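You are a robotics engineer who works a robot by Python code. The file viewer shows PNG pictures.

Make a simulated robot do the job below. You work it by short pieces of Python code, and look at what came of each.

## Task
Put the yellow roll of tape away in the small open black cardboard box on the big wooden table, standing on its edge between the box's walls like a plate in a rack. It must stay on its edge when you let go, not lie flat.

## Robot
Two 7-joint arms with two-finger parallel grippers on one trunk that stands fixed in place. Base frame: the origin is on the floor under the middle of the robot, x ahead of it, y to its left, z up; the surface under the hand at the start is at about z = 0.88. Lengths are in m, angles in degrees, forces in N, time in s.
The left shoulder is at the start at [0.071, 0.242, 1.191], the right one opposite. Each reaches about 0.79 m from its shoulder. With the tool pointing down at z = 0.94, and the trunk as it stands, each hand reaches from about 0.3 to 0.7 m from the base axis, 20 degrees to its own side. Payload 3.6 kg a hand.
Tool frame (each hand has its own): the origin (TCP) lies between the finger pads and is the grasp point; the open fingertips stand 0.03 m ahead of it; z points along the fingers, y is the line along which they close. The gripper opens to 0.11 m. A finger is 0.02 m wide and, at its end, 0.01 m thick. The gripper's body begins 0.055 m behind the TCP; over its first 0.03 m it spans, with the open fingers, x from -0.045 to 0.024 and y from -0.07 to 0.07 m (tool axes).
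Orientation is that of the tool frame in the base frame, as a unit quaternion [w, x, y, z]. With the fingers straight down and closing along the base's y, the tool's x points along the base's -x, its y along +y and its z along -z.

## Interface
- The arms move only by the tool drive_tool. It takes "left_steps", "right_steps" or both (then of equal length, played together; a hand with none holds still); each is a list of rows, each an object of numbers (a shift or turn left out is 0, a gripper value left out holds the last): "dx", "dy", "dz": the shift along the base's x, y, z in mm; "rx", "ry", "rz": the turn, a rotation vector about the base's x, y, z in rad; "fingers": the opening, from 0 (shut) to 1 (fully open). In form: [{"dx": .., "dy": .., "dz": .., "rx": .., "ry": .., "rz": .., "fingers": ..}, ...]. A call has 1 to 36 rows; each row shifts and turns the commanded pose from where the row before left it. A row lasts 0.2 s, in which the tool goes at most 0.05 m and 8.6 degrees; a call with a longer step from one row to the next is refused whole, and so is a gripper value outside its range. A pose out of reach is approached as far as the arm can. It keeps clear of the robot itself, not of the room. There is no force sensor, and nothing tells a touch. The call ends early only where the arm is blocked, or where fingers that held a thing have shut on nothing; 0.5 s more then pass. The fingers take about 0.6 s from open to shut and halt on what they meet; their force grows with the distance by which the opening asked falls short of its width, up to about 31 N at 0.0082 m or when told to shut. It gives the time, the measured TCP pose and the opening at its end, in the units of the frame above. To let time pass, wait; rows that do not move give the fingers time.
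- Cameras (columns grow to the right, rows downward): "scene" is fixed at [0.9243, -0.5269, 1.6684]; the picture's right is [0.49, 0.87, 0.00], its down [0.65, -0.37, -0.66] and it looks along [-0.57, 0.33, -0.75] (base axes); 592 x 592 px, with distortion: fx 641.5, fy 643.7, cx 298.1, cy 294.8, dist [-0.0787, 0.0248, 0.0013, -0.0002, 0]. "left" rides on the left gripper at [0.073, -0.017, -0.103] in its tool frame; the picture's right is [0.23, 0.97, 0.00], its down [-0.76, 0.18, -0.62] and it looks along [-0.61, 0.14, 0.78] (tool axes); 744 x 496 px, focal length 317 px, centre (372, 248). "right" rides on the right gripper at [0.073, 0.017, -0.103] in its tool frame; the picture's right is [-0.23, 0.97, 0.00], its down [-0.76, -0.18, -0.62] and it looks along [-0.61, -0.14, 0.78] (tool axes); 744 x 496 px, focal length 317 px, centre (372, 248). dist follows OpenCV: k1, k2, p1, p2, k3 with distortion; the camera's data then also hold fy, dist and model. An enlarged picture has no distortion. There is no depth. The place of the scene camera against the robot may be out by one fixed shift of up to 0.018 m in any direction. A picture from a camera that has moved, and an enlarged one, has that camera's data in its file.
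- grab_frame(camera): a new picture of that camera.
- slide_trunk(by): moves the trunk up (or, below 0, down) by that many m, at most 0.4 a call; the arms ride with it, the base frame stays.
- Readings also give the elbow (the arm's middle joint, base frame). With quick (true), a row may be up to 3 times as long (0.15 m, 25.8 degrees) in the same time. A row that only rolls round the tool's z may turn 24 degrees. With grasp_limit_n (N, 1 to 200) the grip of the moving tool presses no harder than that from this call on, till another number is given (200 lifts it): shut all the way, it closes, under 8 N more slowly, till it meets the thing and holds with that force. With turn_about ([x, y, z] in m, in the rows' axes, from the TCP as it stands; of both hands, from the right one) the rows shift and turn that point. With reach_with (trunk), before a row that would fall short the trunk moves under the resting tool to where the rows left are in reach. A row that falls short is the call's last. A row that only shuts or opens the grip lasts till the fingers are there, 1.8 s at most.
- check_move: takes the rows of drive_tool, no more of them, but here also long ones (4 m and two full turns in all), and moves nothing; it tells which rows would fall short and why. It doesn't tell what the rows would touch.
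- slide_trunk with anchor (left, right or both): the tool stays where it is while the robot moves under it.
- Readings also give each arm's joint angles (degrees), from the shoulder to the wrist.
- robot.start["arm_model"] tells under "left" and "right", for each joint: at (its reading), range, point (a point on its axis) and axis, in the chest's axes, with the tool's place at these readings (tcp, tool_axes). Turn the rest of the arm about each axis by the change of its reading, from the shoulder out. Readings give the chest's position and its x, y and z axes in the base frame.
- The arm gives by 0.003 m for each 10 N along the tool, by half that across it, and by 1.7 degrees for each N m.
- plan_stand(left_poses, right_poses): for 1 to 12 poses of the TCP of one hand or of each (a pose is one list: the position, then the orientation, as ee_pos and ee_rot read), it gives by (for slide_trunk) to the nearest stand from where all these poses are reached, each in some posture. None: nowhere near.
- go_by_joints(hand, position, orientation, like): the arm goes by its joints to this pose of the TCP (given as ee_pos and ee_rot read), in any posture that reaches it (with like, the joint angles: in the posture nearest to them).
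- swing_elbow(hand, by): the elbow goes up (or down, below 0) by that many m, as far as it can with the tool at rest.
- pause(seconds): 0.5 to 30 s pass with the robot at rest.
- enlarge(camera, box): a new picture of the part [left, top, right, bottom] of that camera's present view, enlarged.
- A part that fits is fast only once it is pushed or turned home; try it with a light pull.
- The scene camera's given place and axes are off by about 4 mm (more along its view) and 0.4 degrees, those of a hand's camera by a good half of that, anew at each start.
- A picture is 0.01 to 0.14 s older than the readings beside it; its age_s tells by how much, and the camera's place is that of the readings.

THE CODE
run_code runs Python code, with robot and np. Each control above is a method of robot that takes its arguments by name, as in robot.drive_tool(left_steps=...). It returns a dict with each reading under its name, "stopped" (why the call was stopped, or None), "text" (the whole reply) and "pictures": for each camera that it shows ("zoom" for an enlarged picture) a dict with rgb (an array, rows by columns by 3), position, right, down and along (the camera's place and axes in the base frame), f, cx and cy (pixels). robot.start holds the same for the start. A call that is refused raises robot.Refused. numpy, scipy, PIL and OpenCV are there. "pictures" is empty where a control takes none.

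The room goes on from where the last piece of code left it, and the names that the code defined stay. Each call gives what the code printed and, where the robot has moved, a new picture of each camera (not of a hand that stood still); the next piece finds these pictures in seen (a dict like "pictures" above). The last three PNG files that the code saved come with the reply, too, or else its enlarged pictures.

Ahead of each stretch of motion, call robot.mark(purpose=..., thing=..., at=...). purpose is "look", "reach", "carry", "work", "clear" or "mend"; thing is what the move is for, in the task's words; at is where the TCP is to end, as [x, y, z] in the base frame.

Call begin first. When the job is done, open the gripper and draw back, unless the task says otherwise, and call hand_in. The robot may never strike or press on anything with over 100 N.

Request:
begin()

```text
The code runs in /workdir/runs/start0.
time: 0.0
left_ee_pos: [0.456, -0.0135, 1.2843]
left_ee_rot: [-0.001, 0.0, 1.0, 0.0]
left_width: 0.1102
left_joint angles: [141.8, 1.4, -102.7, 63.5, -90.0, 125.0, -162.6]
left_elbow: [0.2991, 0.222, 1.4]
right_ee_pos: [0.3657, -0.4534, 1.1238]
right_ee_rot: [0.001, -0.001, 1.0, -0.001]
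right_width: 0.1103
right_joint angles: [73.3, 84.7, -39.5, 112.3, 162.2, -152.8, 92.4]
right_elbow: [0.1223, -0.5479, 1.1928]
trunk travel left (down, up): [-0.307, 0.456]
chest position: [0.0518, -0.001, 1.1932]
chest axes: [[0.9899, -0.0002, -0.1417], [0.0002, 1.0, 0.0002], [0.1417, -0.0003, 0.9899]]
at 0 s; pictures: scene, right, left
```

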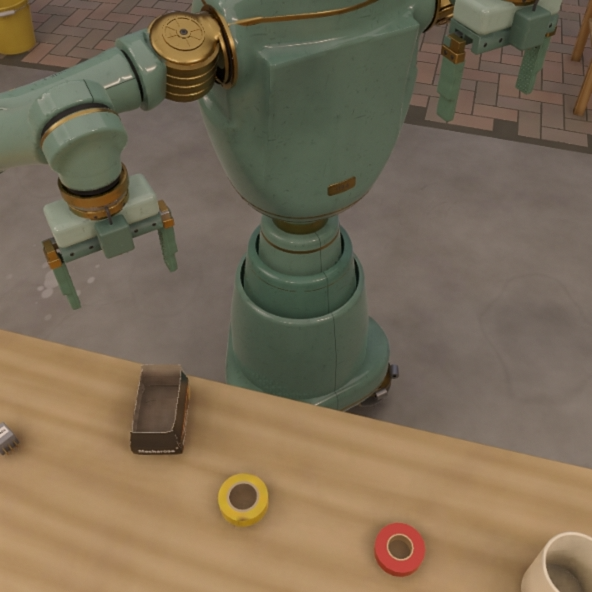

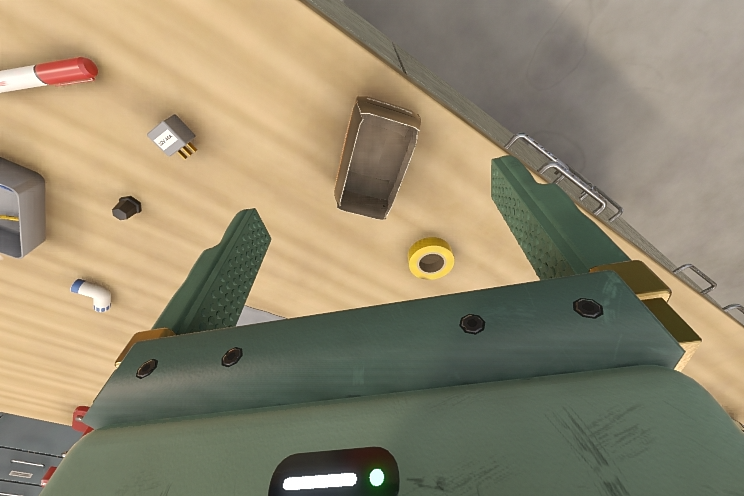

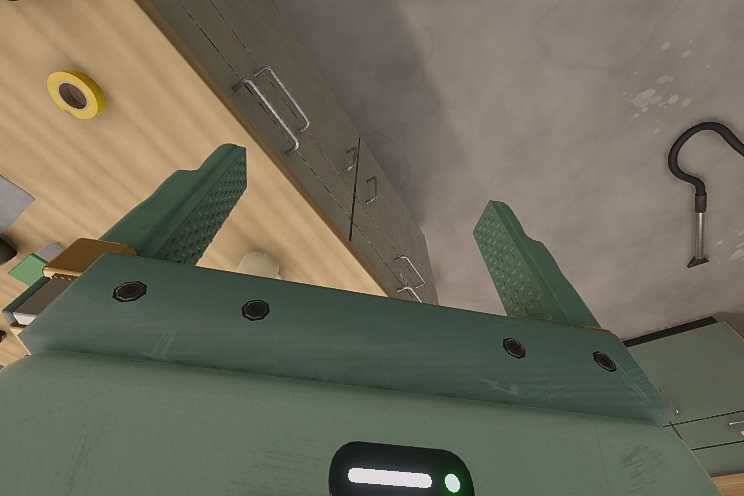

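```python
print(robot.start.keys())
for k,v in robot.start['pictures'].items():
    print(k,{a:b for a,b in v.items() if a!='rgb'})
print(robot.start['arm_model'])
from PIL import Image
z1=robot.enlarge(camera='scene',box=[110,345,230,465])
z2=robot.enlarge(camera='scene',box=[195,450,295,550])
z3=robot.enlarge(camera='right',box=[310,80,460,230])
for z in (z1,z2,z3):
    print({a:b for a,b in z['pictures']['zoom'].items() if a!='rgb'}, z['pictures']['zoom']['rgb'].shape)
```

```text
dict_keys(['stopped', 'text', 'time', 'left_ee_pos', 'left_ee_rot', 'left_width', 'left_joint angles', 'left_elbow', 'right_ee_pos', 'right_ee_rot', 'right_width', 'right_joint angles', 'right_elbow', 'trunk travel left (down, up)', 'chest position', 'chest axes', 'pictures', 'arm_model'])
scene {'position': array([ 0.9243, -0.5269,  1.6684]), 'right': array([0.4949, 0.8689, 0.    ]), 'down': array([ 0.6542, -0.3726, -0.6582]), 'along': array([-0.5719,  0.3257, -0.7529]), 'f': 641.5, 'cx': 298.1, 'cy': 294.8, 'fy': 643.7, 'dist': array([-0.0787,  0.0248,  0.0013, -0.0002,  0.    ]), 'model': 'radial', 'age_s': 0.09}
right {'position': array([ 0.2926, -0.4361,  1.2278]), 'right': array([ 0.2268,  0.974 , -0.0024]), 'down': array([ 0.7626, -0.176 ,  0.6224]), 'along': array([ 0.6058, -0.143 , -0.7827]), 'f': 316.8, 'cx': 372.0, 'cy': 248.0, 'age_s': 0.116}
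left {'position': array([ 0.382 , -0.0323,  1.3853]), 'right': array([-2.292e-01,  9.734e-01,  4.000e-04]), 'down': array([0.7622, 0.1791, 0.6221]), 'along': array([ 0.6055,  0.1428, -0.783 ]), 'f': 316.8, 'cx': 372.0, 'cy': 248.0, 'age_s': 0.122}
{'left': {'at': [141.78, 1.43, -102.71, 63.53, -90.03, 125.0, -162.58], 'range': [[-66.0, 170.0], [-23.0, 147.0], [-147.0, 147.0], [2.0, 144.0], [-164.0, 164.0], [-164.0, 164.0], [-172.0, 172.0]], 'point': [[0.0194, 0.174, 0.0002], [0.0194, 0.242, 0.0001], [0.0773, 0.2443, 0.0737], [0.2178, 0.2214, 0.2419], [0.2724, 0.1553, 0.2865], [0.3593, -0.0135, 0.3347], [0.3671, -0.0135, 0.2802]], 'axis': [[0.0, -1.0, 0.0002], [-0.7859, 0.0002, 0.6183], [-0.6181, -0.0251, -0.7857], [0.7633, 0.2198, -0.6075], [-0.4438, 0.8618, -0.2457], [0.1843, 0.8268, 0.5314], [-0.142, 0.0004, 0.9899]], 'slides': [False, False, False, False, False, False, False], 'tcp': [0.3862, -0.0135, 0.1466], 'tool_axes': [[-0.9899, -0.0016, -0.142], [-0.0016, 1.0, -0.0006], [0.142, -0.0004, -0.9899]]}, 'right': {'at': [73.31, 84.68, -39.55, 112.25, 162.2, -152.84, 92.4], 'range': [[-66.0, 170.0], [-23.0, 147.0], [-147.0, 147.0], [2.0, 144.0], [-164.0, 164.0], [-164.0, 164.0], [-172.0, 172.0]], 'point': [[0.0194, -0.1734, 0.0002], [0.0194, -0.2414, 0.0003], [0.0277, -0.3346, -0.0022], [0.0712, -0.5504, 0.0083], [0.1504, -0.5368, 0.0621], [0.294, -0.4523, 0.165], [0.3018, -0.4524, 0.1106]], 'axis': [[0.0, -1.0, 0.0002], [-0.2868, -0.0002, -0.958], [0.0887, -0.9957, -0.0263], [-0.5529, -0.0712, 0.8302], [0.7332, 0.4317, 0.5254], [0.9274, 0.0367, -0.3723], [0.142, -0.0024, -0.9899]], 'slides': [False, False, False, False, False, False, False], 'tcp': [0.3209, -0.4527, -0.0231], 'tool_axes': [[-0.9899, -0.0018, -0.142], [-0.0014, 1.0, -0.0026], [0.142, -0.0024, -0.9899]]}}
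{'position': array([ 0.9243, -0.5269,  1.6684]), 'right': array([0.4949, 0.8689, 0.    ]), 'down': array([ 0.6542, -0.3726, -0.6582]), 'along': array([-0.5719,  0.3257, -0.7529]), 'f': 3111.9, 'cx': 922.5, 'cy': -241.2, 'age_s': 0.09} (592, 592, 3)
{'position': array([ 0.9243, -0.5269,  1.6684]), 'right': array([0.4949, 0.8689, 0.    ]), 'down': array([ 0.6542, -0.3726, -0.6582]), 'along': array([-0.5719,  0.3257, -0.7529]), 'f': 3716.9, 'cx': 607.4, 'cy': -899.5, 'age_s': 0.09} (592, 592, 3)
{'position': array([ 0.2926, -0.4361,  1.2278]), 'right': array([ 0.2268,  0.974 , -0.0024]), 'down': array([ 0.7626, -0.176 ,  0.6224]), 'along': array([ 0.6058, -0.143 , -0.7827]), 'f': 1047.7, 'cx': 329.0, 'cy': 555.5, 'age_s': 0.116} (496, 744, 3)
at 0 s; pictures: 002_zoom.png, 003_zoom.png, 004_zoom.png
```

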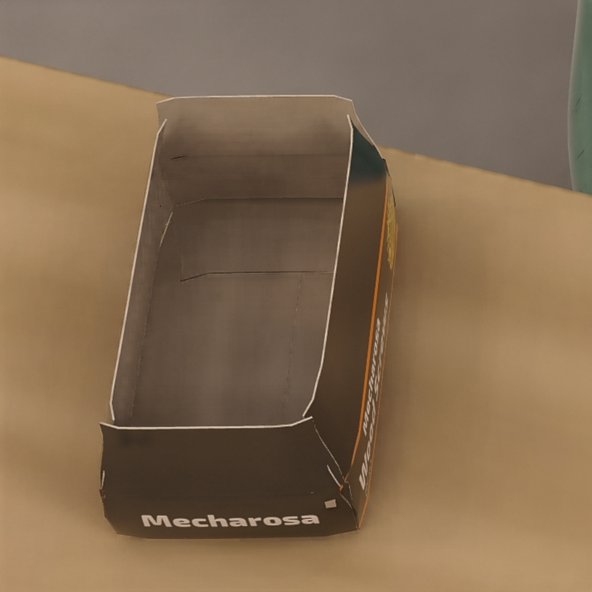

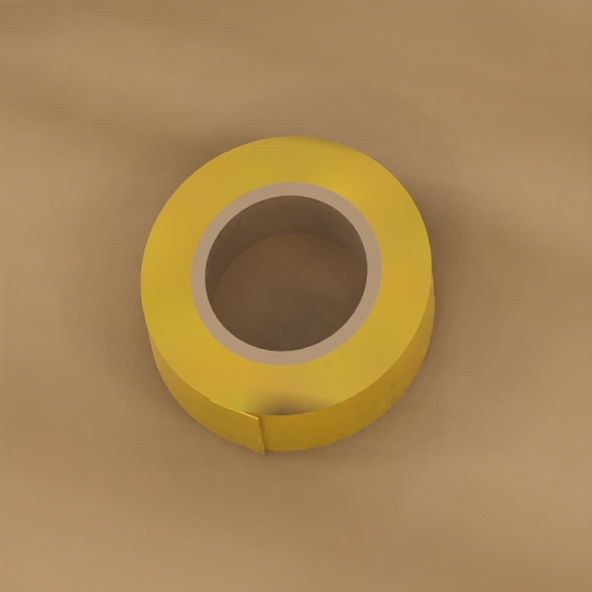

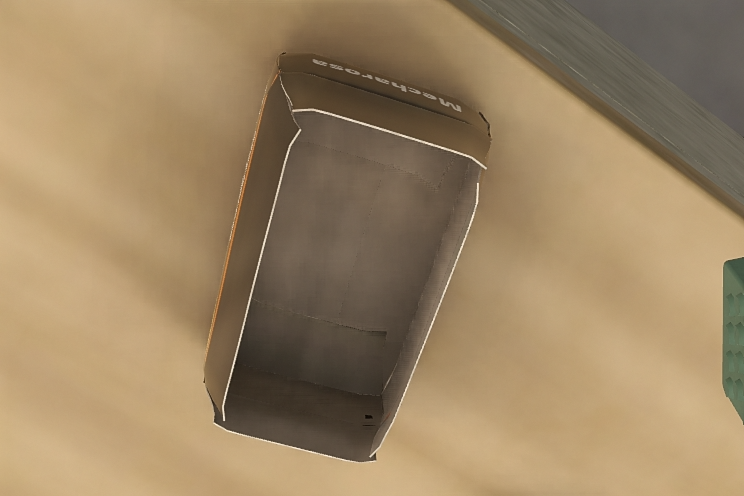

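```python
z4=robot.enlarge(camera='right',box=[386,228,476,288])
z5=robot.enlarge(camera='left',box=[26,60,128,128])
Z=[z['pictures']['zoom'] for z in (z1,z2,z3,z4,z5)]
for z in Z[3:]:
    print({a:b for a,b in z.items() if a!='rgb'})
def ray(c,u,v):
    if 'dist' in c:
        import cv2
        K=np.array([[c['f'],0,c['cx']],[0,c['fy'],c['cy']],[0,0,1]])
        x,y=cv2.undistortPoints(np.array([[[u,v]]],float),K,c['dist'])[0,0]
    else:
        x=(u-c['cx'])/c['f'];y=(v-c['cy'])/c['f']
    d=np.array(c['right'])*x+np.array(c['down'])*y+np.array(c['along'])
    return np.array(c['position']),d/np.linalg.norm(d)
def onz(c,u,v,z):
    p,d=ray(c,u,v);return p+d*(z-p[2])/d[2]
def tri(*obs):
    A=np.zeros((3,3));b=np.zeros(3)
    R=[ray(*o) for o in obs]
    for p,d in R:
        M=np.eye(3)-np.outer(d,d);A+=M;b+=M@p
    X=np.linalg.solve(A,b)
    return X,[np.linalg.norm(np.cross(X-p,d)) for p,d in R]
def proj(c,P):
    P=np.atleast_2d(P)-np.array(c['position'])
    x=P@np.array(c['right']);y=P@np.array(c['down']);z=P@np.array(c['along'])
    x=x/z;y=y/z
    if 'dist' in c:
        k1,k2,p1,p2,k3=c['dist'];r2=x*x+y*y;s=1+k1*r2+k2*r2**2+k3*r2**3
        x,y=x*s+2*p1*x*y+p2*(r2+2*x*x),y*s+p1*(r2+2*y*y)+2*p2*x*y
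    return np.stack([c['cx']+c['f']*x,c['cy']+c.get('fy',c['f'])*y],1)
np.set_printoptions(precision=4,suppress=True)
# box corners: scene zoom vs right zoom
for n,a,b in [('near-robot flap, -y end',(158,103),(293,111)),('near flap +y end',(353,101),(486,168)),('far flap -y',(101,424),(214,424)),('far flap +y',(312,417),(376,460)),
   ('side -y near',(165,120),(300,130)),('side -y far',(114,421),(224,419)),('side +y near',(350,116),(478,184)),('side +y far',(304,415),(371,456))]:
    print(n,tri((Z[0],*a),(Z[2],*b)))
```

```text
{'position': array([ 0.2926, -0.4361,  1.2278]), 'right': array([ 0.2268,  0.974 , -0.0024]), 'down': array([ 0.7626, -0.176 ,  0.6224]), 'along': array([ 0.6058, -0.143 , -0.7827]), 'f': 2619.2, 'cx': -115.7, 'cy': 165.3, 'age_s': 0.116}
{'position': array([ 0.382 , -0.0323,  1.3853]), 'right': array([-2.292e-01,  9.734e-01,  4.000e-04]), 'down': array([0.7622, 0.1791, 0.6221]), 'along': array([ 0.6055,  0.1428, -0.783 ]), 'f': 2311.0, 'cx': 2523.8, 'cy': 1371.3, 'age_s': 0.122}
near-robot flap, -y end (array([ 0.3703, -0.4642,  0.9321]), [np.float64(0.0006615797048759193), np.float64(0.0006615797048759081)])
near flap +y end (array([ 0.3972, -0.4155,  0.9318]), [np.float64(0.0007611663890824511), np.float64(0.0007611663890825471)])
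far flap -y (array([ 0.4599, -0.5139,  0.9313]), [np.float64(0.0007419277116391186), np.float64(0.0007419277116390021)])
far flap +y (array([ 0.4857, -0.4646,  0.9313]), [np.float64(0.0008886223156832838), np.float64(0.0008886223156834524)])
side -y near (array([ 0.3758, -0.4641,  0.9306]), [np.float64(0.0002954317551059395), np.float64(0.000295431755106025)])
side -y far (array([ 0.4597, -0.5105,  0.9296]), [np.float64(0.0007424333846510285), np.float64(0.0007424333846508859)])
side +y near (array([ 0.4013, -0.4182,  0.9313]), [np.float64(0.0007946945519031525), np.float64(0.0007946945519030117)])
side +y far (array([ 0.484 , -0.4661,  0.931 ]), [np.float64(0.0007653611206892978), np.float64(0.0007653611206891711)])
at 0 s; pictures: 005_zoom.png, 006_zoom.png
```

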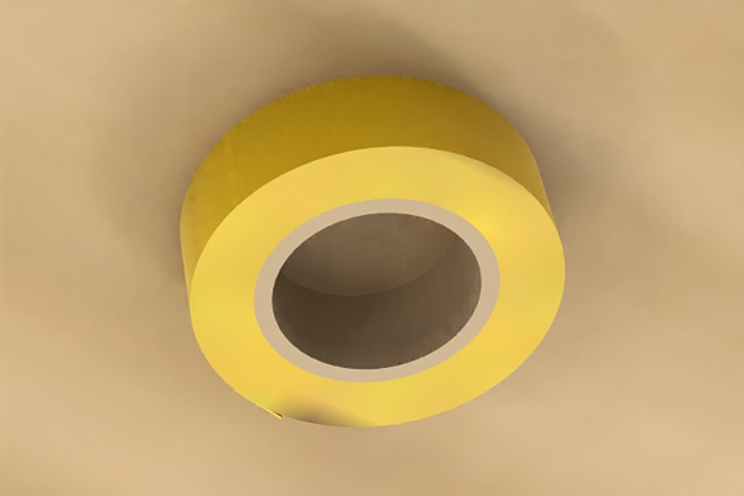

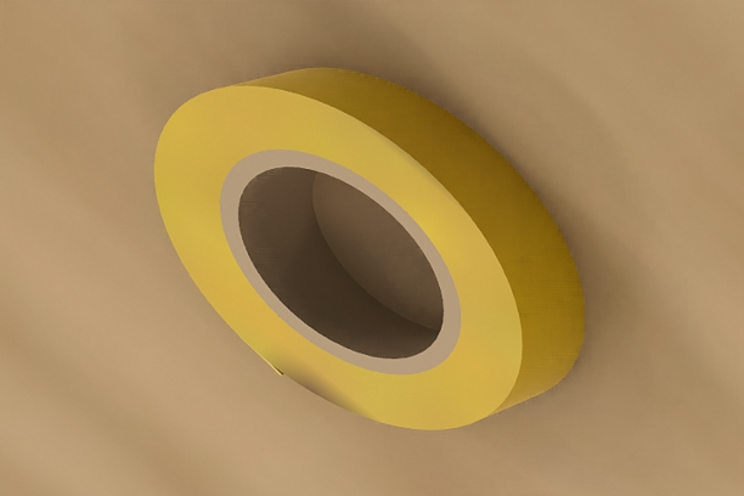

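```python
S,R_,L_=Z[1],Z[3],Z[4]
print('center all',tri((S,286.5,273),(R_,377,290),(L_,341,262)))
print('center RL',tri((R_,377,290),(L_,341,262)))
print('center SR',tri((S,286.5,273),(R_,377,290)))
print('tab',tri((S,259,417),(R_,279,417),(L_,281,375)),tri((R_,279,417),(L_,281,375)))
from PIL import ImageDraw
def circ(c,r,z,n=90):
    t=np.linspace(0,2*np.pi,n);return np.stack([c[0]+r*np.cos(t),c[1]+r*np.sin(t),z+0*t],1)
for cam,cen,pts,bot in [(S,(286.5,273),[(141,285),(432,268),(290,136),(285,415)],(290,451)),(R_,(377,290),[(190,305),(565,268),(400,146),(355,427)],(378,76)),(L_,(341,262),[(154,175),(523,350),(238,86),(432,430)],(585,310))]:
    for z in (0.899,0.903):
        c=onz(cam,*cen,z)
        print(z,c,[round(np.linalg.norm(onz(cam,*p,z)-c),4) for p in pts],[(zb,round(np.linalg.norm((onz(cam,*bot,zb)-c)[:2]),4)) for zb in (z-0.019,z-0.022,z-.025)])
print('box base', tri((Z[0],358,529),(Z[2],384,396)))
for z in (0.878,0.88,0.882):
    print(z,[onz(Z[0],*p,z) for p in [(117,533),(358,529),(397,240),(175,205)]],[onz(Z[2],*p,z) for p in [(281,53),(484,113),(250,299),(388,335)]])
```

```text
center all (array([ 0.5927, -0.4217,  0.8951]), [np.float64(0.003440537019908401), np.float64(0.0017457521991181692), np.float64(0.00423076601038384)])
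center RL (array([ 0.5887, -0.4215,  0.8993]), [np.float64(0.001954037478336012), np.float64(0.0019540374783361056)])
center SR (array([ 0.5954, -0.4209,  0.8948]), [np.float64(0.0011815683544868485), np.float64(0.0011815683544868357)])
tab (array([ 0.6185, -0.4411,  0.895 ]), [np.float64(0.0034041774901048994), np.float64(0.0018796776247078995), np.float64(0.003780228669685062)]) (array([ 0.6151, -0.4413,  0.8983]), [np.float64(0.0019317286499761456), np.float64(0.0019317286499760118)])
0.899 [ 0.5973 -0.4202  0.899 ] [np.float64(0.0312), np.float64(0.0313), np.float64(0.0316), np.float64(0.0311)] [(0.88, np.float64(0.0313)), (0.877, np.float64(0.0302)), (0.874, np.float64(0.029))]
0.903 [ 0.599  -0.4208  0.903 ] [np.float64(0.0311), np.float64(0.0312), np.float64(0.0314), np.float64(0.0309)] [(0.884, np.float64(0.0311)), (0.881, np.float64(0.03)), (0.878, np.float64(0.0288))]
0.899 [ 0.5914 -0.4222  0.899 ] [np.float64(0.0311), np.float64(0.0309), np.float64(0.0305), np.float64(0.0317)] [(0.88, np.float64(0.0303)), (0.877, np.float64(0.028)), (0.874, np.float64(0.0258))]
0.903 [ 0.5878 -0.4224  0.903 ] [np.float64(0.0307), np.float64(0.0305), np.float64(0.0301), np.float64(0.0313)] [(0.884, np.float64(0.0297)), (0.881, np.float64(0.0275)), (0.878, np.float64(0.0253))]
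0.899 [ 0.587 -0.42   0.899] [np.float64(0.0307), np.float64(0.0312), np.float64(0.0304), np.float64(0.0315)] [(0.88, np.float64(0.031)), (0.877, np.float64(0.0293)), (0.874, np.float64(0.0276))]
0.903 [ 0.5853 -0.4168  0.903 ] [np.float64(0.0304), np.float64(0.0309), np.float64(0.0301), np.float64(0.0313)] [(0.884, np.float64(0.0307)), (0.881, np.float64(0.0289)), (0.878, np.float64(0.0273))]
box base (array([ 0.4928, -0.4617,  0.8777]), [np.float64(0.00033359988530061815), np.float64(0.00033359988530047964)])
0.878 [array([ 0.461 , -0.5199,  0.878 ]), array([ 0.493 , -0.4614,  0.878 ]), array([ 0.4117, -0.4147,  0.878 ]), array([ 0.3674, -0.4676,  0.878 ])] [array([ 0.3669, -0.4695,  0.878 ]), array([ 0.3987, -0.4109,  0.878 ]), array([ 0.443, -0.501,  0.878]), array([ 0.4679, -0.4557,  0.878 ])]
0.88 [array([ 0.4622, -0.5199,  0.88  ]), array([ 0.4941, -0.4616,  0.88  ]), array([ 0.413, -0.415,  0.88 ]), array([ 0.3688, -0.4678,  0.88  ])] [array([ 0.3665, -0.4693,  0.88  ]), array([ 0.3981, -0.411 ,  0.88  ]), array([ 0.4422, -0.5006,  0.88  ]), array([ 0.4669, -0.4556,  0.88  ])]
0.882 [array([ 0.4634, -0.52  ,  0.882 ]), array([ 0.4952, -0.4618,  0.882 ]), array([ 0.4143, -0.4152,  0.882 ]), array([ 0.3702, -0.4679,  0.882 ])] [array([ 0.3661, -0.4691,  0.882 ]), array([ 0.3975, -0.4112,  0.882 ]), array([ 0.4413, -0.5002,  0.882 ]), array([ 0.4659, -0.4554,  0.882 ])]
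at 0 s; pictures: none, as the robot has not moved
```

```python
g1=robot.enlarge(camera='scene',box=[30,155,200,325])['pictures']['zoom']
g2=robot.enlarge(camera='scene',box=[425,0,565,140])['pictures']['zoom']
g3=robot.enlarge(camera='right',box=[460,140,700,300])['pictures']['zoom']
sc=robot.start['pictures']['scene'];rc=robot.start['pictures']['right']
print('edge',[onz(sc,*p,0.878) for p in [(0,330),(228,385),(592,468)]])
print('red',onz(sc,400,547,0.897),'mug',onz(sc,575,580,0.97),'relay',onz(rc,172,135,0.89))
for g in (g1,g2,g3): print({a:b for a,b in g.items() if a in('f','cx','cy')})
```

```text
edge [array([ 0.1537, -0.6323,  0.878 ]), array([ 0.4247, -0.3602,  0.878 ]), array([0.788 , 0.0065, 0.878 ])]
red [ 0.7472 -0.2851  0.897 ] mug [ 0.8878 -0.1673  0.97  ] relay [ 0.3568 -0.6702  0.89  ]
{'f': 2176.2, 'cx': 925.1, 'cy': 485.2}
{'f': 2577.3, 'cx': -513.7, 'cy': 1217.2}
{'f': 982.2, 'cx': -272.8, 'cy': 334.8}
at 0 s; pictures: 007_zoom.png, 008_zoom.png, 009_zoom.png
```

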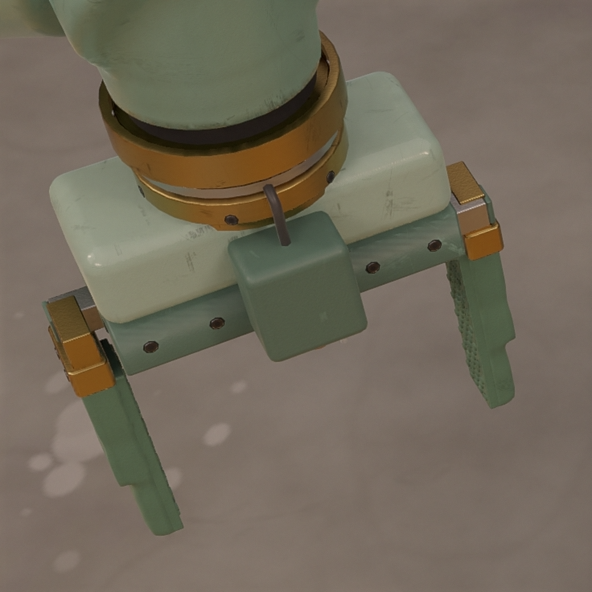

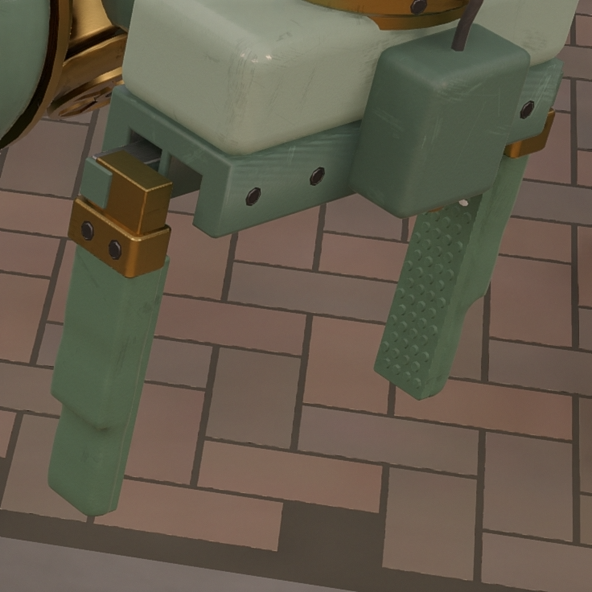

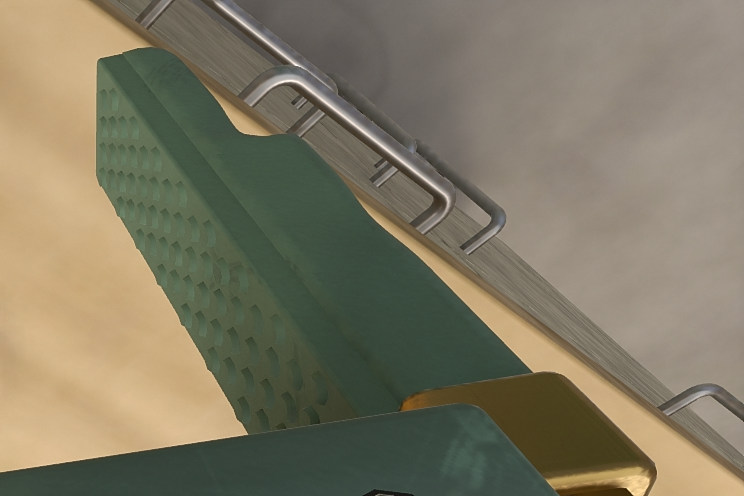

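```python
from scipy.spatial.transform import Rotation as Rot, Slerp
def q2R(q): return Rot.from_quat([q[1],q[2],q[3],q[0]]).as_matrix()
def R2q(R):
    q=Rot.from_matrix(R).as_quat();return [float(q[3]),float(q[0]),float(q[1]),float(q[2])]
p0=np.array(robot.start['right_ee_pos']);R0=q2R(robot.start['right_ee_rot'])
def intool(c,u,v,ax,val,p,R):
    o,d=ray(c,u,v);o=R.T@(o-p);d=R.T@d
    return o+d*(val-o[ax])/d[ax]
print('pad corners',[intool(g3,*q,1,0.055,p0,R0)*1000 for q in [(98,59),(97,178),(360,415),(247,433)]])
for q in [(98,59),(123,54),(150,47),(178,57),(215,100),(243,134),(300,137),(345,185),(375,222),(420,258),(533,372),(402,403),(555,373)]:
    print(q,intool(g3,*q,0,0.01,p0,R0)*1000,intool(g3,*q,0,0.008,p0,R0)*1000)
print('scene view of fingertips',proj(g1,[p0+R0@np.array(v) for v in [(-.01,-.055,.03),(-.01,.055,.03),(.01,.055,.03)]]))
print('cam in tool',R0.T@(rc['position']-p0))
print('left finger pad corners', [intool(rc,*q,1,-0.055,p0,R0)*1000 for q in [(255,208),(271,239)]])
```

```text
pad corners [array([ 7.5268, 55.    , 27.4338]), array([-12.1375,  55.    ,  27.9967]), array([  7.4815,  55.    , -45.1963]), array([-12.4538,  55.    , -27.2479])]
(98, 59) [10.     53.5705 22.4514] [ 8.     54.7265 26.4805]
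(123, 54) [10.     56.8026 22.357 ] [ 8.     58.0614 26.3832]
(150, 47) [10.     60.414  22.7171] [ 8.     61.7877 26.7548]
(178, 57) [10.     62.4686 18.2356] [ 8.     63.9078 22.1306]
(215, 100) [10.     62.3036  5.4289] [ 8.     63.7375  8.9164]
(243, 134) [10.     62.0758 -3.304 ] [ 8.     63.5024 -0.0943]
(300, 137) [10.     66.9031 -6.2002] [ 8.     68.4834 -3.0826]
(345, 185) [ 10.      66.7145 -16.6315] [  8.      68.2888 -13.8458]
(375, 222) [ 10.      66.2306 -23.5225] [  8.      67.7894 -20.9562]
(420, 258) [ 10.      66.9496 -29.9418] [  8.      68.5313 -27.5797]
(533, 372) [ 10.      66.9772 -45.8497] [  8.      68.5598 -43.9937]
(402, 403) [ 10.      56.9079 -46.9118] [  8.      58.1702 -45.0896]
(555, 373) [ 10.      68.2667 -46.3127] [  8.      69.8904 -44.4714]
scene view of fingertips [[186.2411 521.234 ]
 [483.6519 406.4392]
 [462.9469 372.0768]]
cam in tool [ 0.0729  0.0172 -0.1042]
left finger pad corners [array([  9.137 , -55.    ,  25.6807]), array([ -9.28  , -55.    ,  25.0791])]
at 0 s; pictures: none, as the robot has not moved
```

```python
def toolR(phi,th):
    # phi: heading, th: angle below horizontal (90 = straight down), camera side up/forward
    phi=np.radians(phi);th=np.radians(th)
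    h=np.array([np.cos(phi),np.sin(phi),0]);up=np.array([0,0,1.])
    z=h*np.cos(th)-up*np.sin(th);x=h*np.sin(th)+up*np.cos(th)
    return np.stack([x,np.cross(z,x),z],1)
AM=robot.start['arm_model']['right']
def fk(q,rd):
    C=np.array(rd['chest axes']).T;cp=np.array(rd['chest position'])
    Rm=np.eye(3);t=np.zeros(3);pts=[]
    for i in range(7):
        a=np.array(AM['axis'][i]);a=a/np.linalg.norm(a);p=np.array(AM['point'][i])
        pts.append(cp+C@(Rm@p+t))
        Ri=Rot.from_rotvec(a*np.radians(q[i]-AM['at'][i])).as_matrix()
        t=Rm@(p-Ri@p)+t;Rm=Rm@Ri
    return cp+C@(Rm@np.array(AM['tcp'])+t),C@Rm@np.array(AM['tool_axes']).T,np.array(pts)
print(fk(robot.start['right_joint angles'],robot.start))
def rows_from(poses,p,R,fing=None):
    rows=[]
    for i,(pn,Rn) in enumerate(poses):
        d=(pn-p)*1000;r=Rot.from_matrix(Rn@R.T).as_rotvec()
        row=dict(dx=float(d[0]),dy=float(d[1]),dz=float(d[2]),rx=float(r[0]),ry=float(r[1]),rz=float(r[2]))
        if fing is not None: row['fingers']=float(fing[i] if np.ndim(fing) else fing)
        rows.append(row);p,R=pn,Rn
    return rows
T=np.array([0.592,-0.421,0.878]);B=np.array([0.429,-0.4645,0.878])
def grasp_pose(T,phi,th=30,ut=0.007,ht=0.0115):
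    R=toolR(phi,th);h=np.array([np.cos(np.radians(phi)),np.sin(np.radians(phi)),0])
    return T+h*ut+[0,0,ht]-0.03*R[:,2],R
for phi in (-30,-45,-60):
    pg,Rg=grasp_pose(T,phi)
    pre=pg-0.06*Rg[:,2]+[0,0,0.02]
    n=20
    poses=[(p0+(pre-p0)*s,toolR(-180+(180+phi)*s,90-60*s)) for s in np.linspace(0,1,n+1)[1:]]
    poses.append((pg,Rg));poses.append((pg+[0,0,.05],Rg))
    top=B+[0,0,.13]
    poses+=[(pg+[0,0,.05]+(top-pg-[0,0,.05])*s,toolR(phi+(-119-phi)*s,30+90*s)) for s in np.linspace(0,1,11)[1:]]
    poses.append((B+[0,0,.05],toolR(-119,120)))
    r=robot.check_move(right_steps=rows_from(poses,p0,R0))
    print(phi,r['text'],{k:v for k,v in r.items() if k not in('text','pictures')})
```

```text
(array([ 0.366 , -0.4536,  1.125 ]), array([[-1.    , -0.0016,  0.001 ],
       [-0.0016,  1.    , -0.002 ],
       [-0.001 , -0.002 , -1.    ]]), array([[ 0.071 , -0.1744,  1.1906],
       [ 0.071 , -0.2424,  1.1907],
       [ 0.0788, -0.3356,  1.187 ],
       [ 0.1232, -0.5514,  1.1913],
       [ 0.2092, -0.5378,  1.2334],
       [ 0.3659, -0.4533,  1.315 ],
       [ 0.3659, -0.4533,  1.26  ]]))
-30 every row is in reach {'stopped': None, 'every row is in reach': ''}
-45 every row is in reach {'stopped': None, 'every row is in reach': ''}
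-60 every row is in reach {'stopped': None, 'every row is in reach': ''}
at 0 s; pictures: scene
```

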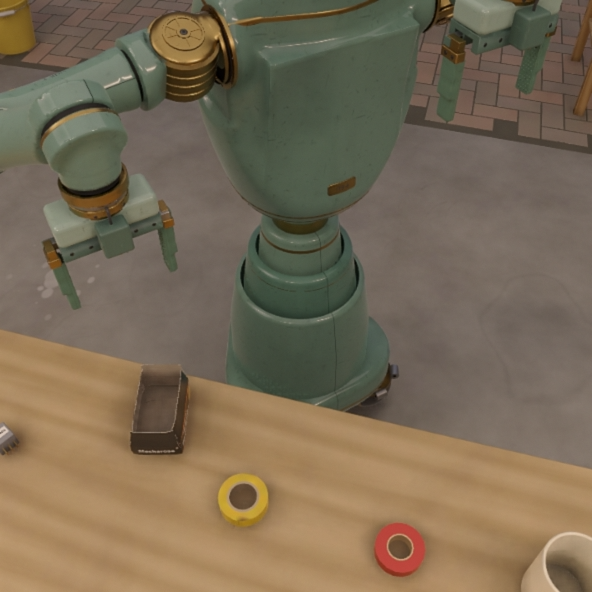

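```python
def ik_step(q,p,R,rd,it=30):
    q=np.array(q,float)
    for _ in range(it):
        pc,Rc,_p=fk(q,rd)
        e=np.r_[p-pc,0.3*Rot.from_matrix(R@Rc.T).as_rotvec()]
        if np.linalg.norm(e)<1e-4: break
        J=np.zeros((6,7))
        for i in range(7):
            q2=q.copy();q2[i]+=0.01
            p2,R2,_p=fk(q2,rd)
            J[:,i]=np.r_[p2-pc,0.3*Rot.from_matrix(R2@Rc.T).as_rotvec()]/np.radians(0.01)
        q+=np.degrees(J.T@np.linalg.solve(J@J.T+1e-4*np.eye(6),e))
    return q
for phi in (-35,-50,-65):
    pg,Rg=grasp_pose(T,phi)
    pre=pg-0.05*Rg[:,2]+[0,0,0.02]
    n=20
    sl=Slerp([0,1],Rot.from_matrix([R0,Rg]))
    print('phi',phi,'angle',np.degrees(Rot.from_matrix(Rg@R0.T).magnitude()),np.degrees(Rot.from_matrix(toolR(-119,120)@Rg.T).magnitude()))
    poses=[(p0+(pre-p0)*s,sl(s).as_matrix()) for s in np.linspace(0,1,n+1)[1:]]
    poses.append((pg,Rg));poses.append((pg+[0,0,.05],Rg))
    top=B+[0,0,.13]
    sl2=Slerp([0,1],Rot.from_matrix([Rg,toolR(-119,120)]))
    poses+=[(pg+[0,0,.05]+(top-pg-[0,0,.05])*s,sl2(s).as_matrix()) for s in np.linspace(0,1,11)[1:]]
    poses.append((B+[0,0,.05],toolR(-119,120)))
    print(robot.check_move(right_steps=rows_from(poses,p0,R0))['text'])
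    q=robot.start['right_joint angles']
    for i,(p,R) in enumerate(poses):
        q=ik_step(q,p,R,robot.start)
        if i%4==0: 
            pts=fk(q,robot.start)[2];print(i,np.round(q),'elb',np.round(pts[3],2),'wr',np.round(pts[5],2))
```

```text
phi -35 angle 149.6734094371442 116.59850574030656
every row is in reach
0 [  74.   82.  -42.  113.  163. -159.   93.] elb [ 0.14 -0.55  1.18] wr [ 0.38 -0.44  1.3 ]
4 [  80.   73.  -56.  115.  164. -177.   90.] elb [ 0.19 -0.53  1.17] wr [ 0.41 -0.37  1.26]
8 [  78.   66.  -63.  118.  158. -192.   81.] elb [ 0.22 -0.52  1.15] wr [ 0.42 -0.32  1.2 ]
12 [  71.   62.  -67.  119.  154. -211.   73.] elb [ 0.23 -0.5   1.12] wr [ 0.42 -0.29  1.14]
16 [  63.   60.  -68.  119.  153. -236.   67.] elb [ 0.22 -0.5   1.1 ] wr [ 0.41 -0.28  1.08]
20 [  55.   57.  -69.  102.  157. -271.   68.] elb [ 0.22 -0.49  1.07] wr [ 0.44 -0.32  1.  ]
24 [  60.   65.  -56.  110.  187. -257.   70.] elb [ 0.2  -0.52  1.11] wr [ 0.44 -0.36  1.12]
28 [  49.   76.  -35.  104.  228. -260.   87.] elb [ 0.15 -0.54  1.14] wr [ 0.42 -0.46  1.17]
32 [  26.   87.  -33.   95.  274. -290.   96.] elb [ 0.1  -0.55  1.17] wr [ 0.38 -0.55  1.09]
phi -50 angle 136.93556664343402 108.71228180316918
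every row is in reach
0 [  75.   81.  -42.  113.  164. -160.   94.] elb [ 0.14 -0.55  1.18] wr [ 0.38 -0.44  1.3 ]
4 [  86.   72.  -62.  113.  168. -178.   94.] elb [ 0.19 -0.53  1.18] wr [ 0.42 -0.37  1.26]
8 [  88.   64.  -75.  112.  163. -190.   86.] elb [ 0.23 -0.51  1.17] wr [ 0.45 -0.32  1.21]
12 [  85.   57.  -82.  112.  158. -203.   78.] elb [ 0.26 -0.49  1.15] wr [ 0.45 -0.27  1.15]
16 [  80.   53.  -86.  110.  154. -221.   71.] elb [ 0.27 -0.47  1.13] wr [ 0.45 -0.25  1.09]
20 [  69.   50.  -84.   95.  156. -253.   72.] elb [ 0.27 -0.46  1.08] wr [ 0.47 -0.28  1.  ]
24 [  71.   61.  -67.  105.  184. -246.   75.] elb [ 0.23 -0.5   1.12] wr [ 0.47 -0.34  1.12]
28 [  56.   75.  -43.  103.  227. -257.   90.] elb [ 0.16 -0.54  1.14] wr [ 0.43 -0.45  1.18]
32 [  33.   88.  -41.   95.  275. -291.   96.] elb [ 0.1  -0.55  1.17] wr [ 0.38 -0.55  1.09]
phi -65 angle 124.42445446432396 101.89433133973812
every row is in reach
0 [  75.   81.  -43.  112.  165. -160.   95.] elb [ 0.14 -0.55  1.18] wr [ 0.38 -0.44  1.3 ]
4 [  90.   71.  -67.  110.  171. -179.   97.] elb [ 0.2  -0.53  1.18] wr [ 0.43 -0.38  1.26]
8 [  94.   61.  -81.  106.  167. -188.   90.] elb [ 0.25 -0.5   1.18] wr [ 0.47 -0.32  1.21]
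12 [  93.   52.  -90.  103.  163. -199.   82.] elb [ 0.29 -0.47  1.17] wr [ 0.49 -0.27  1.15]
16 [  89.   45.  -96.   98.  159. -212.   74.] elb [ 0.31 -0.44  1.15] wr [ 0.5  -0.23  1.09]
20 [  76.   42.  -92.   85.  158. -239.   74.] elb [ 0.3  -0.43  1.09] wr [ 0.51 -0.25  1.  ]
24 [  77.   56.  -72.   99.  181. -235.   76.] elb [ 0.26 -0.49  1.13] wr [ 0.49 -0.32  1.13]
28 [  57.   73.  -42.  101.  222. -250.   91.] elb [ 0.17 -0.53  1.13] wr [ 0.44 -0.45  1.18]
32 [  26.   87.  -33.   95.  274. -290.   96.] elb [ 0.1  -0.55  1.17] wr [ 0.38 -0.55  1.09]
at 0 s; pictures: scene
```

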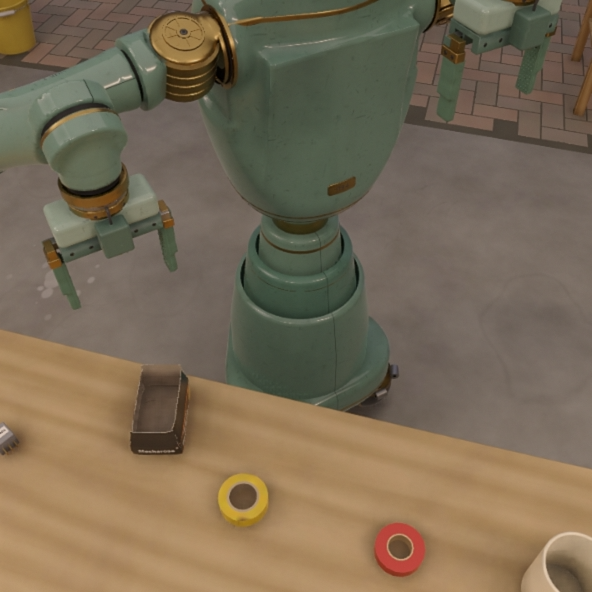

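```python
from scipy.optimize import least_squares
lim=np.array(AM['range'])
def ik_b(q,p,R,rd):
    q=np.clip(np.array(q,float),lim[:,0]+1.1,lim[:,1]-1.1);mid=lim.mean(1);hw=(lim[:,1]-lim[:,0])/2
    def f(x):
        pc,Rc,_=fk(x,rd)
        return np.r_[(p-pc)*1000,300*Rot.from_matrix(R@Rc.T).as_rotvec(),0.1*(x-q),1.0*((x-mid)/hw)**3]
    s=least_squares(f,q,bounds=(lim[:,0]+1,lim[:,1]-1))
    return s.x,np.linalg.norm(s.fun[:6])
for phi,pp in ((-35,-119),(-50,-119),(-35,61)):
    pg,Rg=grasp_pose(T,phi)
    pre=pg-0.05*Rg[:,2]+[0,0,0.02]
    n=20
    sl=Slerp([0,1],Rot.from_matrix([R0,Rg]))
    print('phi',phi,pp)
    poses=[(p0+(pre-p0)*s,sl(s).as_matrix()) for s in np.linspace(0,1,n+1)[1:]]
    poses.append((pg,Rg));poses.append((pg+[0,0,.05],Rg))
    top=B+[0,0,.13]
    sl2=Slerp([0,1],Rot.from_matrix([Rg,toolR(pp,120)]))
    poses+=[(pg+[0,0,.05]+(top-pg-[0,0,.05])*s,sl2(s).as_matrix()) for s in np.linspace(0,1,11)[1:]]
    poses.append((B+[0,0,.05],toolR(pp,120)))
    q=robot.start['right_joint angles']
    for i,(p,R) in enumerate(poses):
        q,e=ik_b(q,p,R,robot.start)
        if i%2==0: 
            pts=fk(q,robot.start)[2];print(i,np.round(q),round(e,1),'elb',np.round(pts[3],2),'wr',np.round(pts[5],2))
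```

```text
phi -35 -119
0 [  75.   82.  -43.  113.  162. -158.   92.] 0.1 elb [ 0.14 -0.55  1.19] wr [ 0.38 -0.44  1.3 ]
2 [  82.   77.  -54.  114.  159. -163.   87.] 0.1 elb [ 0.16 -0.54  1.18] wr [ 0.4  -0.41  1.28]
4 [  86.   74.  -63.  115.  151. -163.   76.] 0.0 elb [ 0.18 -0.53  1.18] wr [ 0.41 -0.37  1.26]
6 [  85.   70.  -67.  117.  142. -163.   66.] 0.0 elb [ 0.2  -0.53  1.17] wr [ 0.42 -0.35  1.23]
8 [  81.   67.  -67.  118.  131. -163.   54.] 0.1 elb [ 0.22 -0.52  1.16] wr [ 0.42 -0.32  1.2 ]
10 [  72.   63.  -63.  119.  118. -163.   40.] 0.1 elb [ 0.22 -0.51  1.13] wr [ 0.42 -0.3   1.17]
12 [  61.   59.  -55.  119.   98. -158.   18.] 0.2 elb [ 0.23 -0.5   1.1 ] wr [ 0.42 -0.29  1.14]
14 [  58.   59.  -57.  119.   76. -141.   -8.] 0.2 elb [ 0.22 -0.5   1.09] wr [ 0.41 -0.28  1.11]
16 [  59.   60.  -63.  119.   59. -125.  -28.] 0.1 elb [ 0.22 -0.5   1.09] wr [ 0.41 -0.28  1.08]
18 [  60.   61.  -70.  117.   45. -110.  -45.] 0.1 elb [ 0.22 -0.5   1.09] wr [ 0.41 -0.29  1.06]
20 [ 60.  58. -76. 102.  30. -88. -57.] 0.1 elb [ 0.23 -0.49  1.08] wr [ 0.44 -0.32  1.  ]
22 [ 65.  62. -70. 109.  49. -97. -54.] 0.1 elb [ 0.22 -0.51  1.11] wr [ 0.44 -0.32  1.08]
24 [  67.   67.  -65.  110.   72. -100.  -44.] 0.0 elb [ 0.2  -0.52  1.13] wr [ 0.44 -0.36  1.12]
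26 [ 69.  73. -61. 108.  92. -98. -37.] 0.0 elb [ 0.18 -0.53  1.15] wr [ 0.44 -0.4   1.16]
28 [ 68.  80. -59. 104. 110. -92. -34.] 0.0 elb [ 0.15 -0.55  1.16] wr [ 0.42 -0.46  1.17]
30 [ 66.  87. -59. 100. 129. -85. -35.] 0.0 elb [ 0.11 -0.55  1.18] wr [ 0.4  -0.52  1.18]
32 [ 58.  88. -67.  95. 134. -68. -47.] 0.1 elb [ 0.11 -0.55  1.18] wr [ 0.38 -0.55  1.09]
phi -50 -119
0 [  77.   82.  -44.  113.  163. -158.   93.] 0.1 elb [ 0.14 -0.55  1.19] wr [ 0.38 -0.44  1.3 ]
2 [  86.   77.  -58.  113.  161. -163.   88.] 0.1 elb [ 0.17 -0.54  1.19] wr [ 0.4  -0.41  1.28]
4 [  92.   73.  -69.  113.  154. -163.   79.] 0.1 elb [ 0.19 -0.53  1.19] wr [ 0.42 -0.37  1.26]
6 [  93.   68.  -76.  113.  147. -163.   70.] 0.0 elb [ 0.21 -0.52  1.19] wr [ 0.44 -0.34  1.23]
8 [  91.   64.  -79.  112.  138. -163.   61.] 0.0 elb [ 0.23 -0.51  1.18] wr [ 0.45 -0.32  1.21]
10 [  88.   60.  -80.  112.  128. -163.   50.] 0.0 elb [ 0.25 -0.5   1.16] wr [ 0.45 -0.29  1.18]
12 [  81.   57.  -77.  112.  116. -163.   37.] 0.1 elb [ 0.26 -0.49  1.14] wr [ 0.45 -0.27  1.15]
14 [  72.   53.  -70.  111.   99. -159.   18.] 0.2 elb [ 0.26 -0.48  1.11] wr [ 0.45 -0.26  1.12]
16 [  69.   52.  -73.  110.   78. -145.   -5.] 0.1 elb [ 0.26 -0.47  1.09] wr [ 0.45 -0.25  1.09]
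18 [  70.   51.  -79.  108.   62. -131.  -23.] 0.1 elb [ 0.27 -0.47  1.09] wr [ 0.45 -0.25  1.06]
20 [  71.   50.  -87.   95.   45. -107.  -38.] 0.1 elb [ 0.27 -0.46  1.09] wr [ 0.47 -0.28  1.  ]
22 [  75.   56.  -80.  103.   61. -114.  -36.] 0.0 elb [ 0.26 -0.48  1.12] wr [ 0.47 -0.29  1.08]
24 [  77.   62.  -75.  105.   80. -111.  -29.] 0.0 elb [ 0.23 -0.51  1.14] wr [ 0.47 -0.34  1.12]
26 [  77.   70.  -70.  105.   96. -104.  -27.] 0.0 elb [ 0.2  -0.53  1.15] wr [ 0.45 -0.39  1.16]
28 [ 76.  79. -67. 103. 112. -96. -28.] 0.0 elb [ 0.16 -0.54  1.17] wr [ 0.43 -0.45  1.18]
30 [ 74.  87. -67. 100. 129. -86. -32.] 0.0 elb [ 0.11 -0.55  1.18] wr [ 0.4  -0.52  1.18]
32 [ 66.  88. -75.  95. 134. -68. -47.] 0.1 elb [ 0.11 -0.55  1.18] wr [ 0.38 -0.55  1.09]
phi -35 61
0 [  75.   82.  -43.  113.  162. -158.   92.] 0.1 elb [ 0.14 -0.55  1.19] wr [ 0.38 -0.44  1.3 ]
2 [  82.   77.  -54.  114.  159. -163.   87.] 0.1 elb [ 0.16 -0.54  1.18] wr [ 0.4  -0.41  1.28]
4 [  86.   74.  -63.  115.  151. -163.   76.] 0.0 elb [ 0.18 -0.53  1.18] wr [ 0.41 -0.37  1.26]
6 [  85.   70.  -67.  117.  142. -163.   66.] 0.0 elb [ 0.2  -0.53  1.17] wr [ 0.42 -0.35  1.23]
8 [  81.   67.  -67.  118.  131. -163.   54.] 0.1 elb [ 0.22 -0.52  1.16] wr [ 0.42 -0.32  1.2 ]
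10 [  72.   63.  -63.  119.  118. -163.   40.] 0.1 elb [ 0.22 -0.51  1.13] wr [ 0.42 -0.3   1.17]
12 [  61.   59.  -55.  119.   98. -158.   18.] 0.2 elb [ 0.23 -0.5   1.1 ] wr [ 0.42 -0.29  1.14]
14 [  58.   59.  -57.  119.   76. -141.   -8.] 0.2 elb [ 0.22 -0.5   1.09] wr [ 0.41 -0.28  1.11]
16 [  59.   60.  -63.  119.   59. -125.  -28.] 0.1 elb [ 0.22 -0.5   1.09] wr [ 0.41 -0.28  1.08]
18 [  60.   61.  -70.  117.   45. -110.  -45.] 0.1 elb [ 0.22 -0.5   1.09] wr [ 0.41 -0.29  1.06]
20 [ 60.  58. -76. 102.  30. -88. -57.] 0.1 elb [ 0.23 -0.49  1.08] wr [ 0.44 -0.32  1.  ]
22 [ 67.  65. -74. 110.  47. -90. -75.] 0.1 elb [ 0.21 -0.51  1.12] wr [ 0.43 -0.33  1.07]
24 [  73.   71.  -73.  112.   68.  -90. -104.] 0.1 elb [ 0.19 -0.53  1.14] wr [ 0.43 -0.36  1.12]
26 [  78.   72.  -73.  109.   90. -101. -127.] 0.1 elb [ 0.19 -0.53  1.16] wr [ 0.44 -0.38  1.15]
28 [  83.   70.  -75.  105.  109. -120. -141.] 0.1 elb [ 0.2  -0.53  1.16] wr [ 0.46 -0.39  1.17]
30 [  90.   68.  -83.  101.  128. -142. -146.] 0.1 elb [ 0.21 -0.52  1.17] wr [ 0.47 -0.39  1.18]
32 [  82.   65.  -87.   98.  118. -135. -158.] 0.2 elb [ 0.22 -0.51  1.15] wr [ 0.48 -0.38  1.09]
at 0 s; pictures: none, as the robot has not moved
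```

```python
def prof(n,ramp=3):
    v=np.minimum(1,np.minimum((np.arange(n)+0.7)/ramp,(n-np.arange(n)-0.3)/ramp));return np.cumsum(v)/v.sum()
def boxpts(x,y,z,n=5):
    g=np.meshgrid(np.linspace(*x,n),np.linspace(*y,2*n),np.linspace(*z,n));return np.stack([a.ravel() for a in g],1)
def handpts(w):
    P=[boxpts((-.01,.01),(s*w/2,s*(w/2+.014)),(-.055,.03)) for s in(1,-1)]
    P+=[boxpts((-.024,.024),(-.072,.072),(-.085,-.055)),boxpts((-.05,.0),(-.02,.02),(-.11,-.055)),boxpts((-.03,.03),(-.06,.06),(-.11,-.07)),boxpts((-.045,.045),(-.045,.045),(-.2,-.11)),boxpts((.02,.095),(-.01,.045),(-.13,-.085))]
    return np.vstack(P)
a_=np.array([0.873,-0.487,0]);w_=np.array([0.487,0.873,0])
def boxdist(P):
    d=P-B;q=np.stack([np.abs(d@a_)-.055,np.abs(d@w_)-.034,d[:,2]-.054],1)
    return np.linalg.norm(np.maximum(q,0),axis=1).min()
phi=-45
pg,Rg=grasp_pose(T,phi)
pre=pg-0.05*Rg[:,2]+[0,0,0.02]
sw=np.cross(R0[:,2],Rg[:,2]);sw=sw/np.linalg.norm(sw)*np.arccos(R0[:,2]@Rg[:,2])
tw=Rot.from_matrix(Rot.from_rotvec(sw).as_matrix().T@Rg@R0.T).as_rotvec()
print(np.degrees(sw),np.degrees(tw))
poses=[]
for s in prof(22):
    s2=1-(1-s)**1.3
    poses.append((p0+(pre-p0)*s,(Rot.from_rotvec(sw*s2)*Rot.from_rotvec(tw*s)).as_matrix()@R0) if s<1-1e-9 else (pre,Rg))
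rows=rows_from(poses,p0,R0,fing=np.linspace(1,0.85,22))
print(max(np.degrees(np.linalg.norm([r['rx'],r['ry'],r['rz']])) for r in rows))
q=robot.start['right_joint angles']
for i,(p,R) in enumerate(poses+[(pg,Rg)]):
    q,e=ik_b(q,p,R,robot.start);H=p+handpts(.11)@R.T
    if i%2==0: print(i,np.round(q),round(e,1),'box',round(boxdist(H),3),'table',round(H[:,2].min()-.878,4))
print(robot.check_move(right_steps=rows)['text'])
```

```text
[-42.3119 -42.3117  -0.0002] [ -0.27     0.2695 134.885 ]
7.954935397590145
0 [  72.   85.  -39.  113.  159. -151.   89.] 0.1 box 0.161 table 0.2126
2 [  67.   84.  -36.  117.  147. -144.   75.] 0.1 box 0.143 table 0.1932
4 [  61.   81.  -32.  121.  134. -138.   60.] 0.1 box 0.117 table 0.1663
6 [  55.   77.  -30.  124.  121. -137.   47.] 0.1 box 0.09 table 0.1408
8 [  51.   72.  -30.  126.  109. -137.   35.] 0.1 box 0.064 table 0.1166
10 [  48.   67.  -32.  127.   96. -137.   21.] 0.1 box 0.043 table 0.0949
12 [  46.   63.  -35.  126.   82. -135.    6.] 0.1 box 0.027 table 0.0773
14 [  47.   60.  -41.  124.   69. -131.   -9.] 0.1 box 0.016 table 0.0642
16 [  49.   57.  -49.  120.   58. -126.  -23.] 0.0 box 0.013 table 0.0556
18 [  51.   54.  -56.  115.   49. -122.  -36.] 0.0 box 0.018 table 0.0505
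20 [  54.   52.  -61.  111.   44. -120.  -45.] 0.0 box 0.027 table 0.0482
22 [  55.   51.  -67.   98.   34. -102.  -52.] 0.1 box 0.029 table 0.0028
every row is in reach
at 0 s; pictures: scene
```

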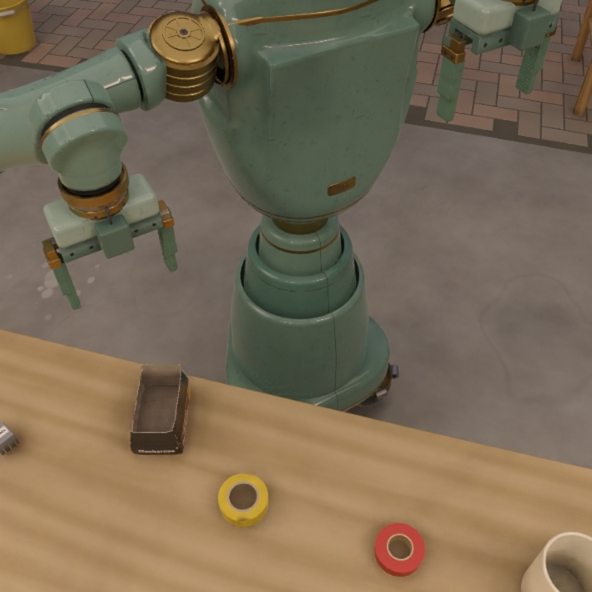

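```python
poses=[]
for s in prof(22):
    s=min(s,1.);s2=1-(1-s)**1.3
    p=p0+(pre-p0)*np.array([s2,s2,s**1.4])
    poses.append((p,(Rot.from_rotvec(sw*s2)*Rot.from_rotvec(tw*s)).as_matrix()@R0))
rows=rows_from(poses,p0,R0,fing=[1.0]*14+[0.85]*8)
cl=min(boxdist(p+handpts(.11)@R.T) for p,R in poses);print(cl)
ck=robot.check_move(right_steps=rows)['text'];print(ck)
if cl>0.03 and 'every row' in ck:
    robot.mark(purpose='reach',thing='yellow roll of tape',at=[float(v) for v in pg])
    r1=robot.drive_tool(right_steps=rows);print(r1['text']);print(pre,R2q(Rg))
```

```text
0.02619146779377093
every row is in reach
at 0 s; pictures: scene
```

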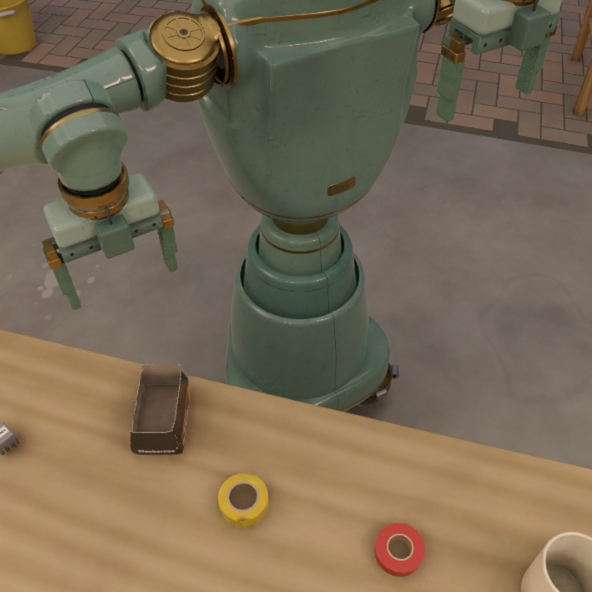

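```python
robot.mark(purpose='reach',thing='yellow roll of tape',at=[float(v) for v in pg])
r1=robot.drive_tool(right_steps=rows);print(r1['text']);print(pre,R2q(Rg))
```

```text
time: 5.0
left_ee_pos: [0.4563, -0.0134, 1.2843]
left_ee_rot: [-0.001, 0.0, 1.0, 0.0]
left_width: 0.1102
left_joint angles: [141.9, 1.3, -102.8, 63.3, -90.0, 125.2, -162.9]
left_elbow: [0.2986, 0.2171, 1.4055]
right_ee_pos: [0.5478, -0.3773, 0.9501]
right_ee_rot: [0.193, 0.799, -0.331, 0.463]
right_width: 0.094
right_joint angles: [54.2, 51.9, -61.8, 110.9, 43.5, -119.3, -47.2]
right_elbow: [0.2351, -0.4702, 1.0541]
right joints allow a turn about the tool's z of: [290.0, -140.0]
trunk travel left (down, up): [-0.307, 0.456]
chest position: [0.0515, 0.0004, 1.1919]
chest axes: [[0.9898, 0.0, -0.1425], [0.0, 1.0, 0.0001], [0.1425, -0.0001, 0.9898]]
[ 0.548  -0.377   0.9495] [0.1913417161825449, 0.8001031451912655, -0.3314135740355918, 0.4619397662556434]
at 5 s; pictures: scene, right
```

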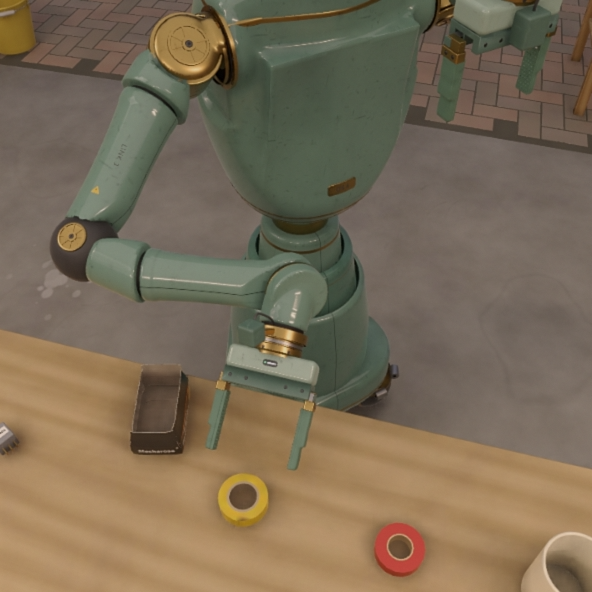

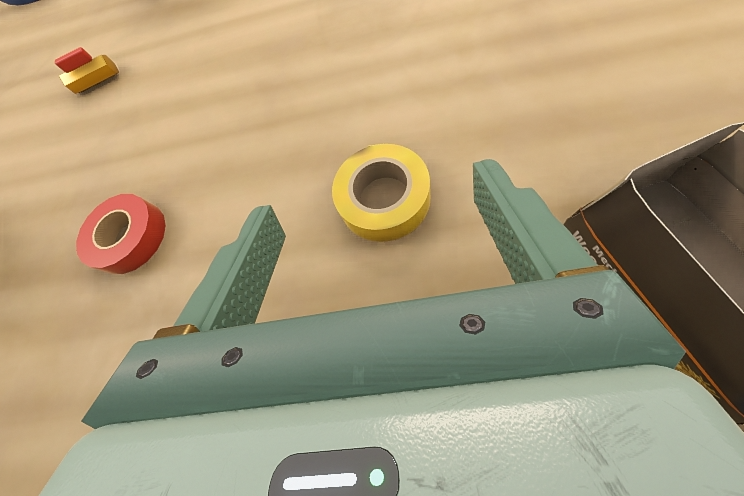

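```python
rc1=seen['right'];sc1=seen['scene']
h1=robot.enlarge(camera='right',box=[292,132,472,252])['pictures']['zoom']
h2=robot.enlarge(camera='right',box=[549,110,744,240])['pictures']['zoom']
h3=robot.enlarge(camera='scene',box=[180,380,330,530])['pictures']['zoom']
for g in (h1,h2,h3): print({a:b for a,b in g.items() if a!='rgb'})
```

```text
{'position': array([ 0.4988, -0.351 ,  1.0653]), 'right': array([-0.7676, -0.6103, -0.1961]), 'down': array([-0.5253,  0.7742, -0.3531]), 'along': array([ 0.3672, -0.168 , -0.9148]), 'f': 1309.6, 'cx': 330.7, 'cy': 479.5, 'age_s': 0.119}
{'position': array([ 0.4988, -0.351 ,  1.0653]), 'right': array([-0.7676, -0.6103, -0.1961]), 'down': array([-0.5253,  0.7742, -0.3531]), 'along': array([ 0.3672, -0.168 , -0.9148]), 'f': 1208.9, 'cx': -675.3, 'cy': 526.5, 'age_s': 0.119}
{'position': array([ 0.9243, -0.5269,  1.6684]), 'right': array([0.4949, 0.8689, 0.    ]), 'down': array([ 0.6542, -0.3726, -0.6582]), 'along': array([-0.5719,  0.3257, -0.7529]), 'f': 2497.7, 'cx': 465.8, 'cy': -331.0, 'age_s': 0.093}
at 5 s; pictures: 024_zoom.png, 025_zoom.png, 026_zoom.png
```

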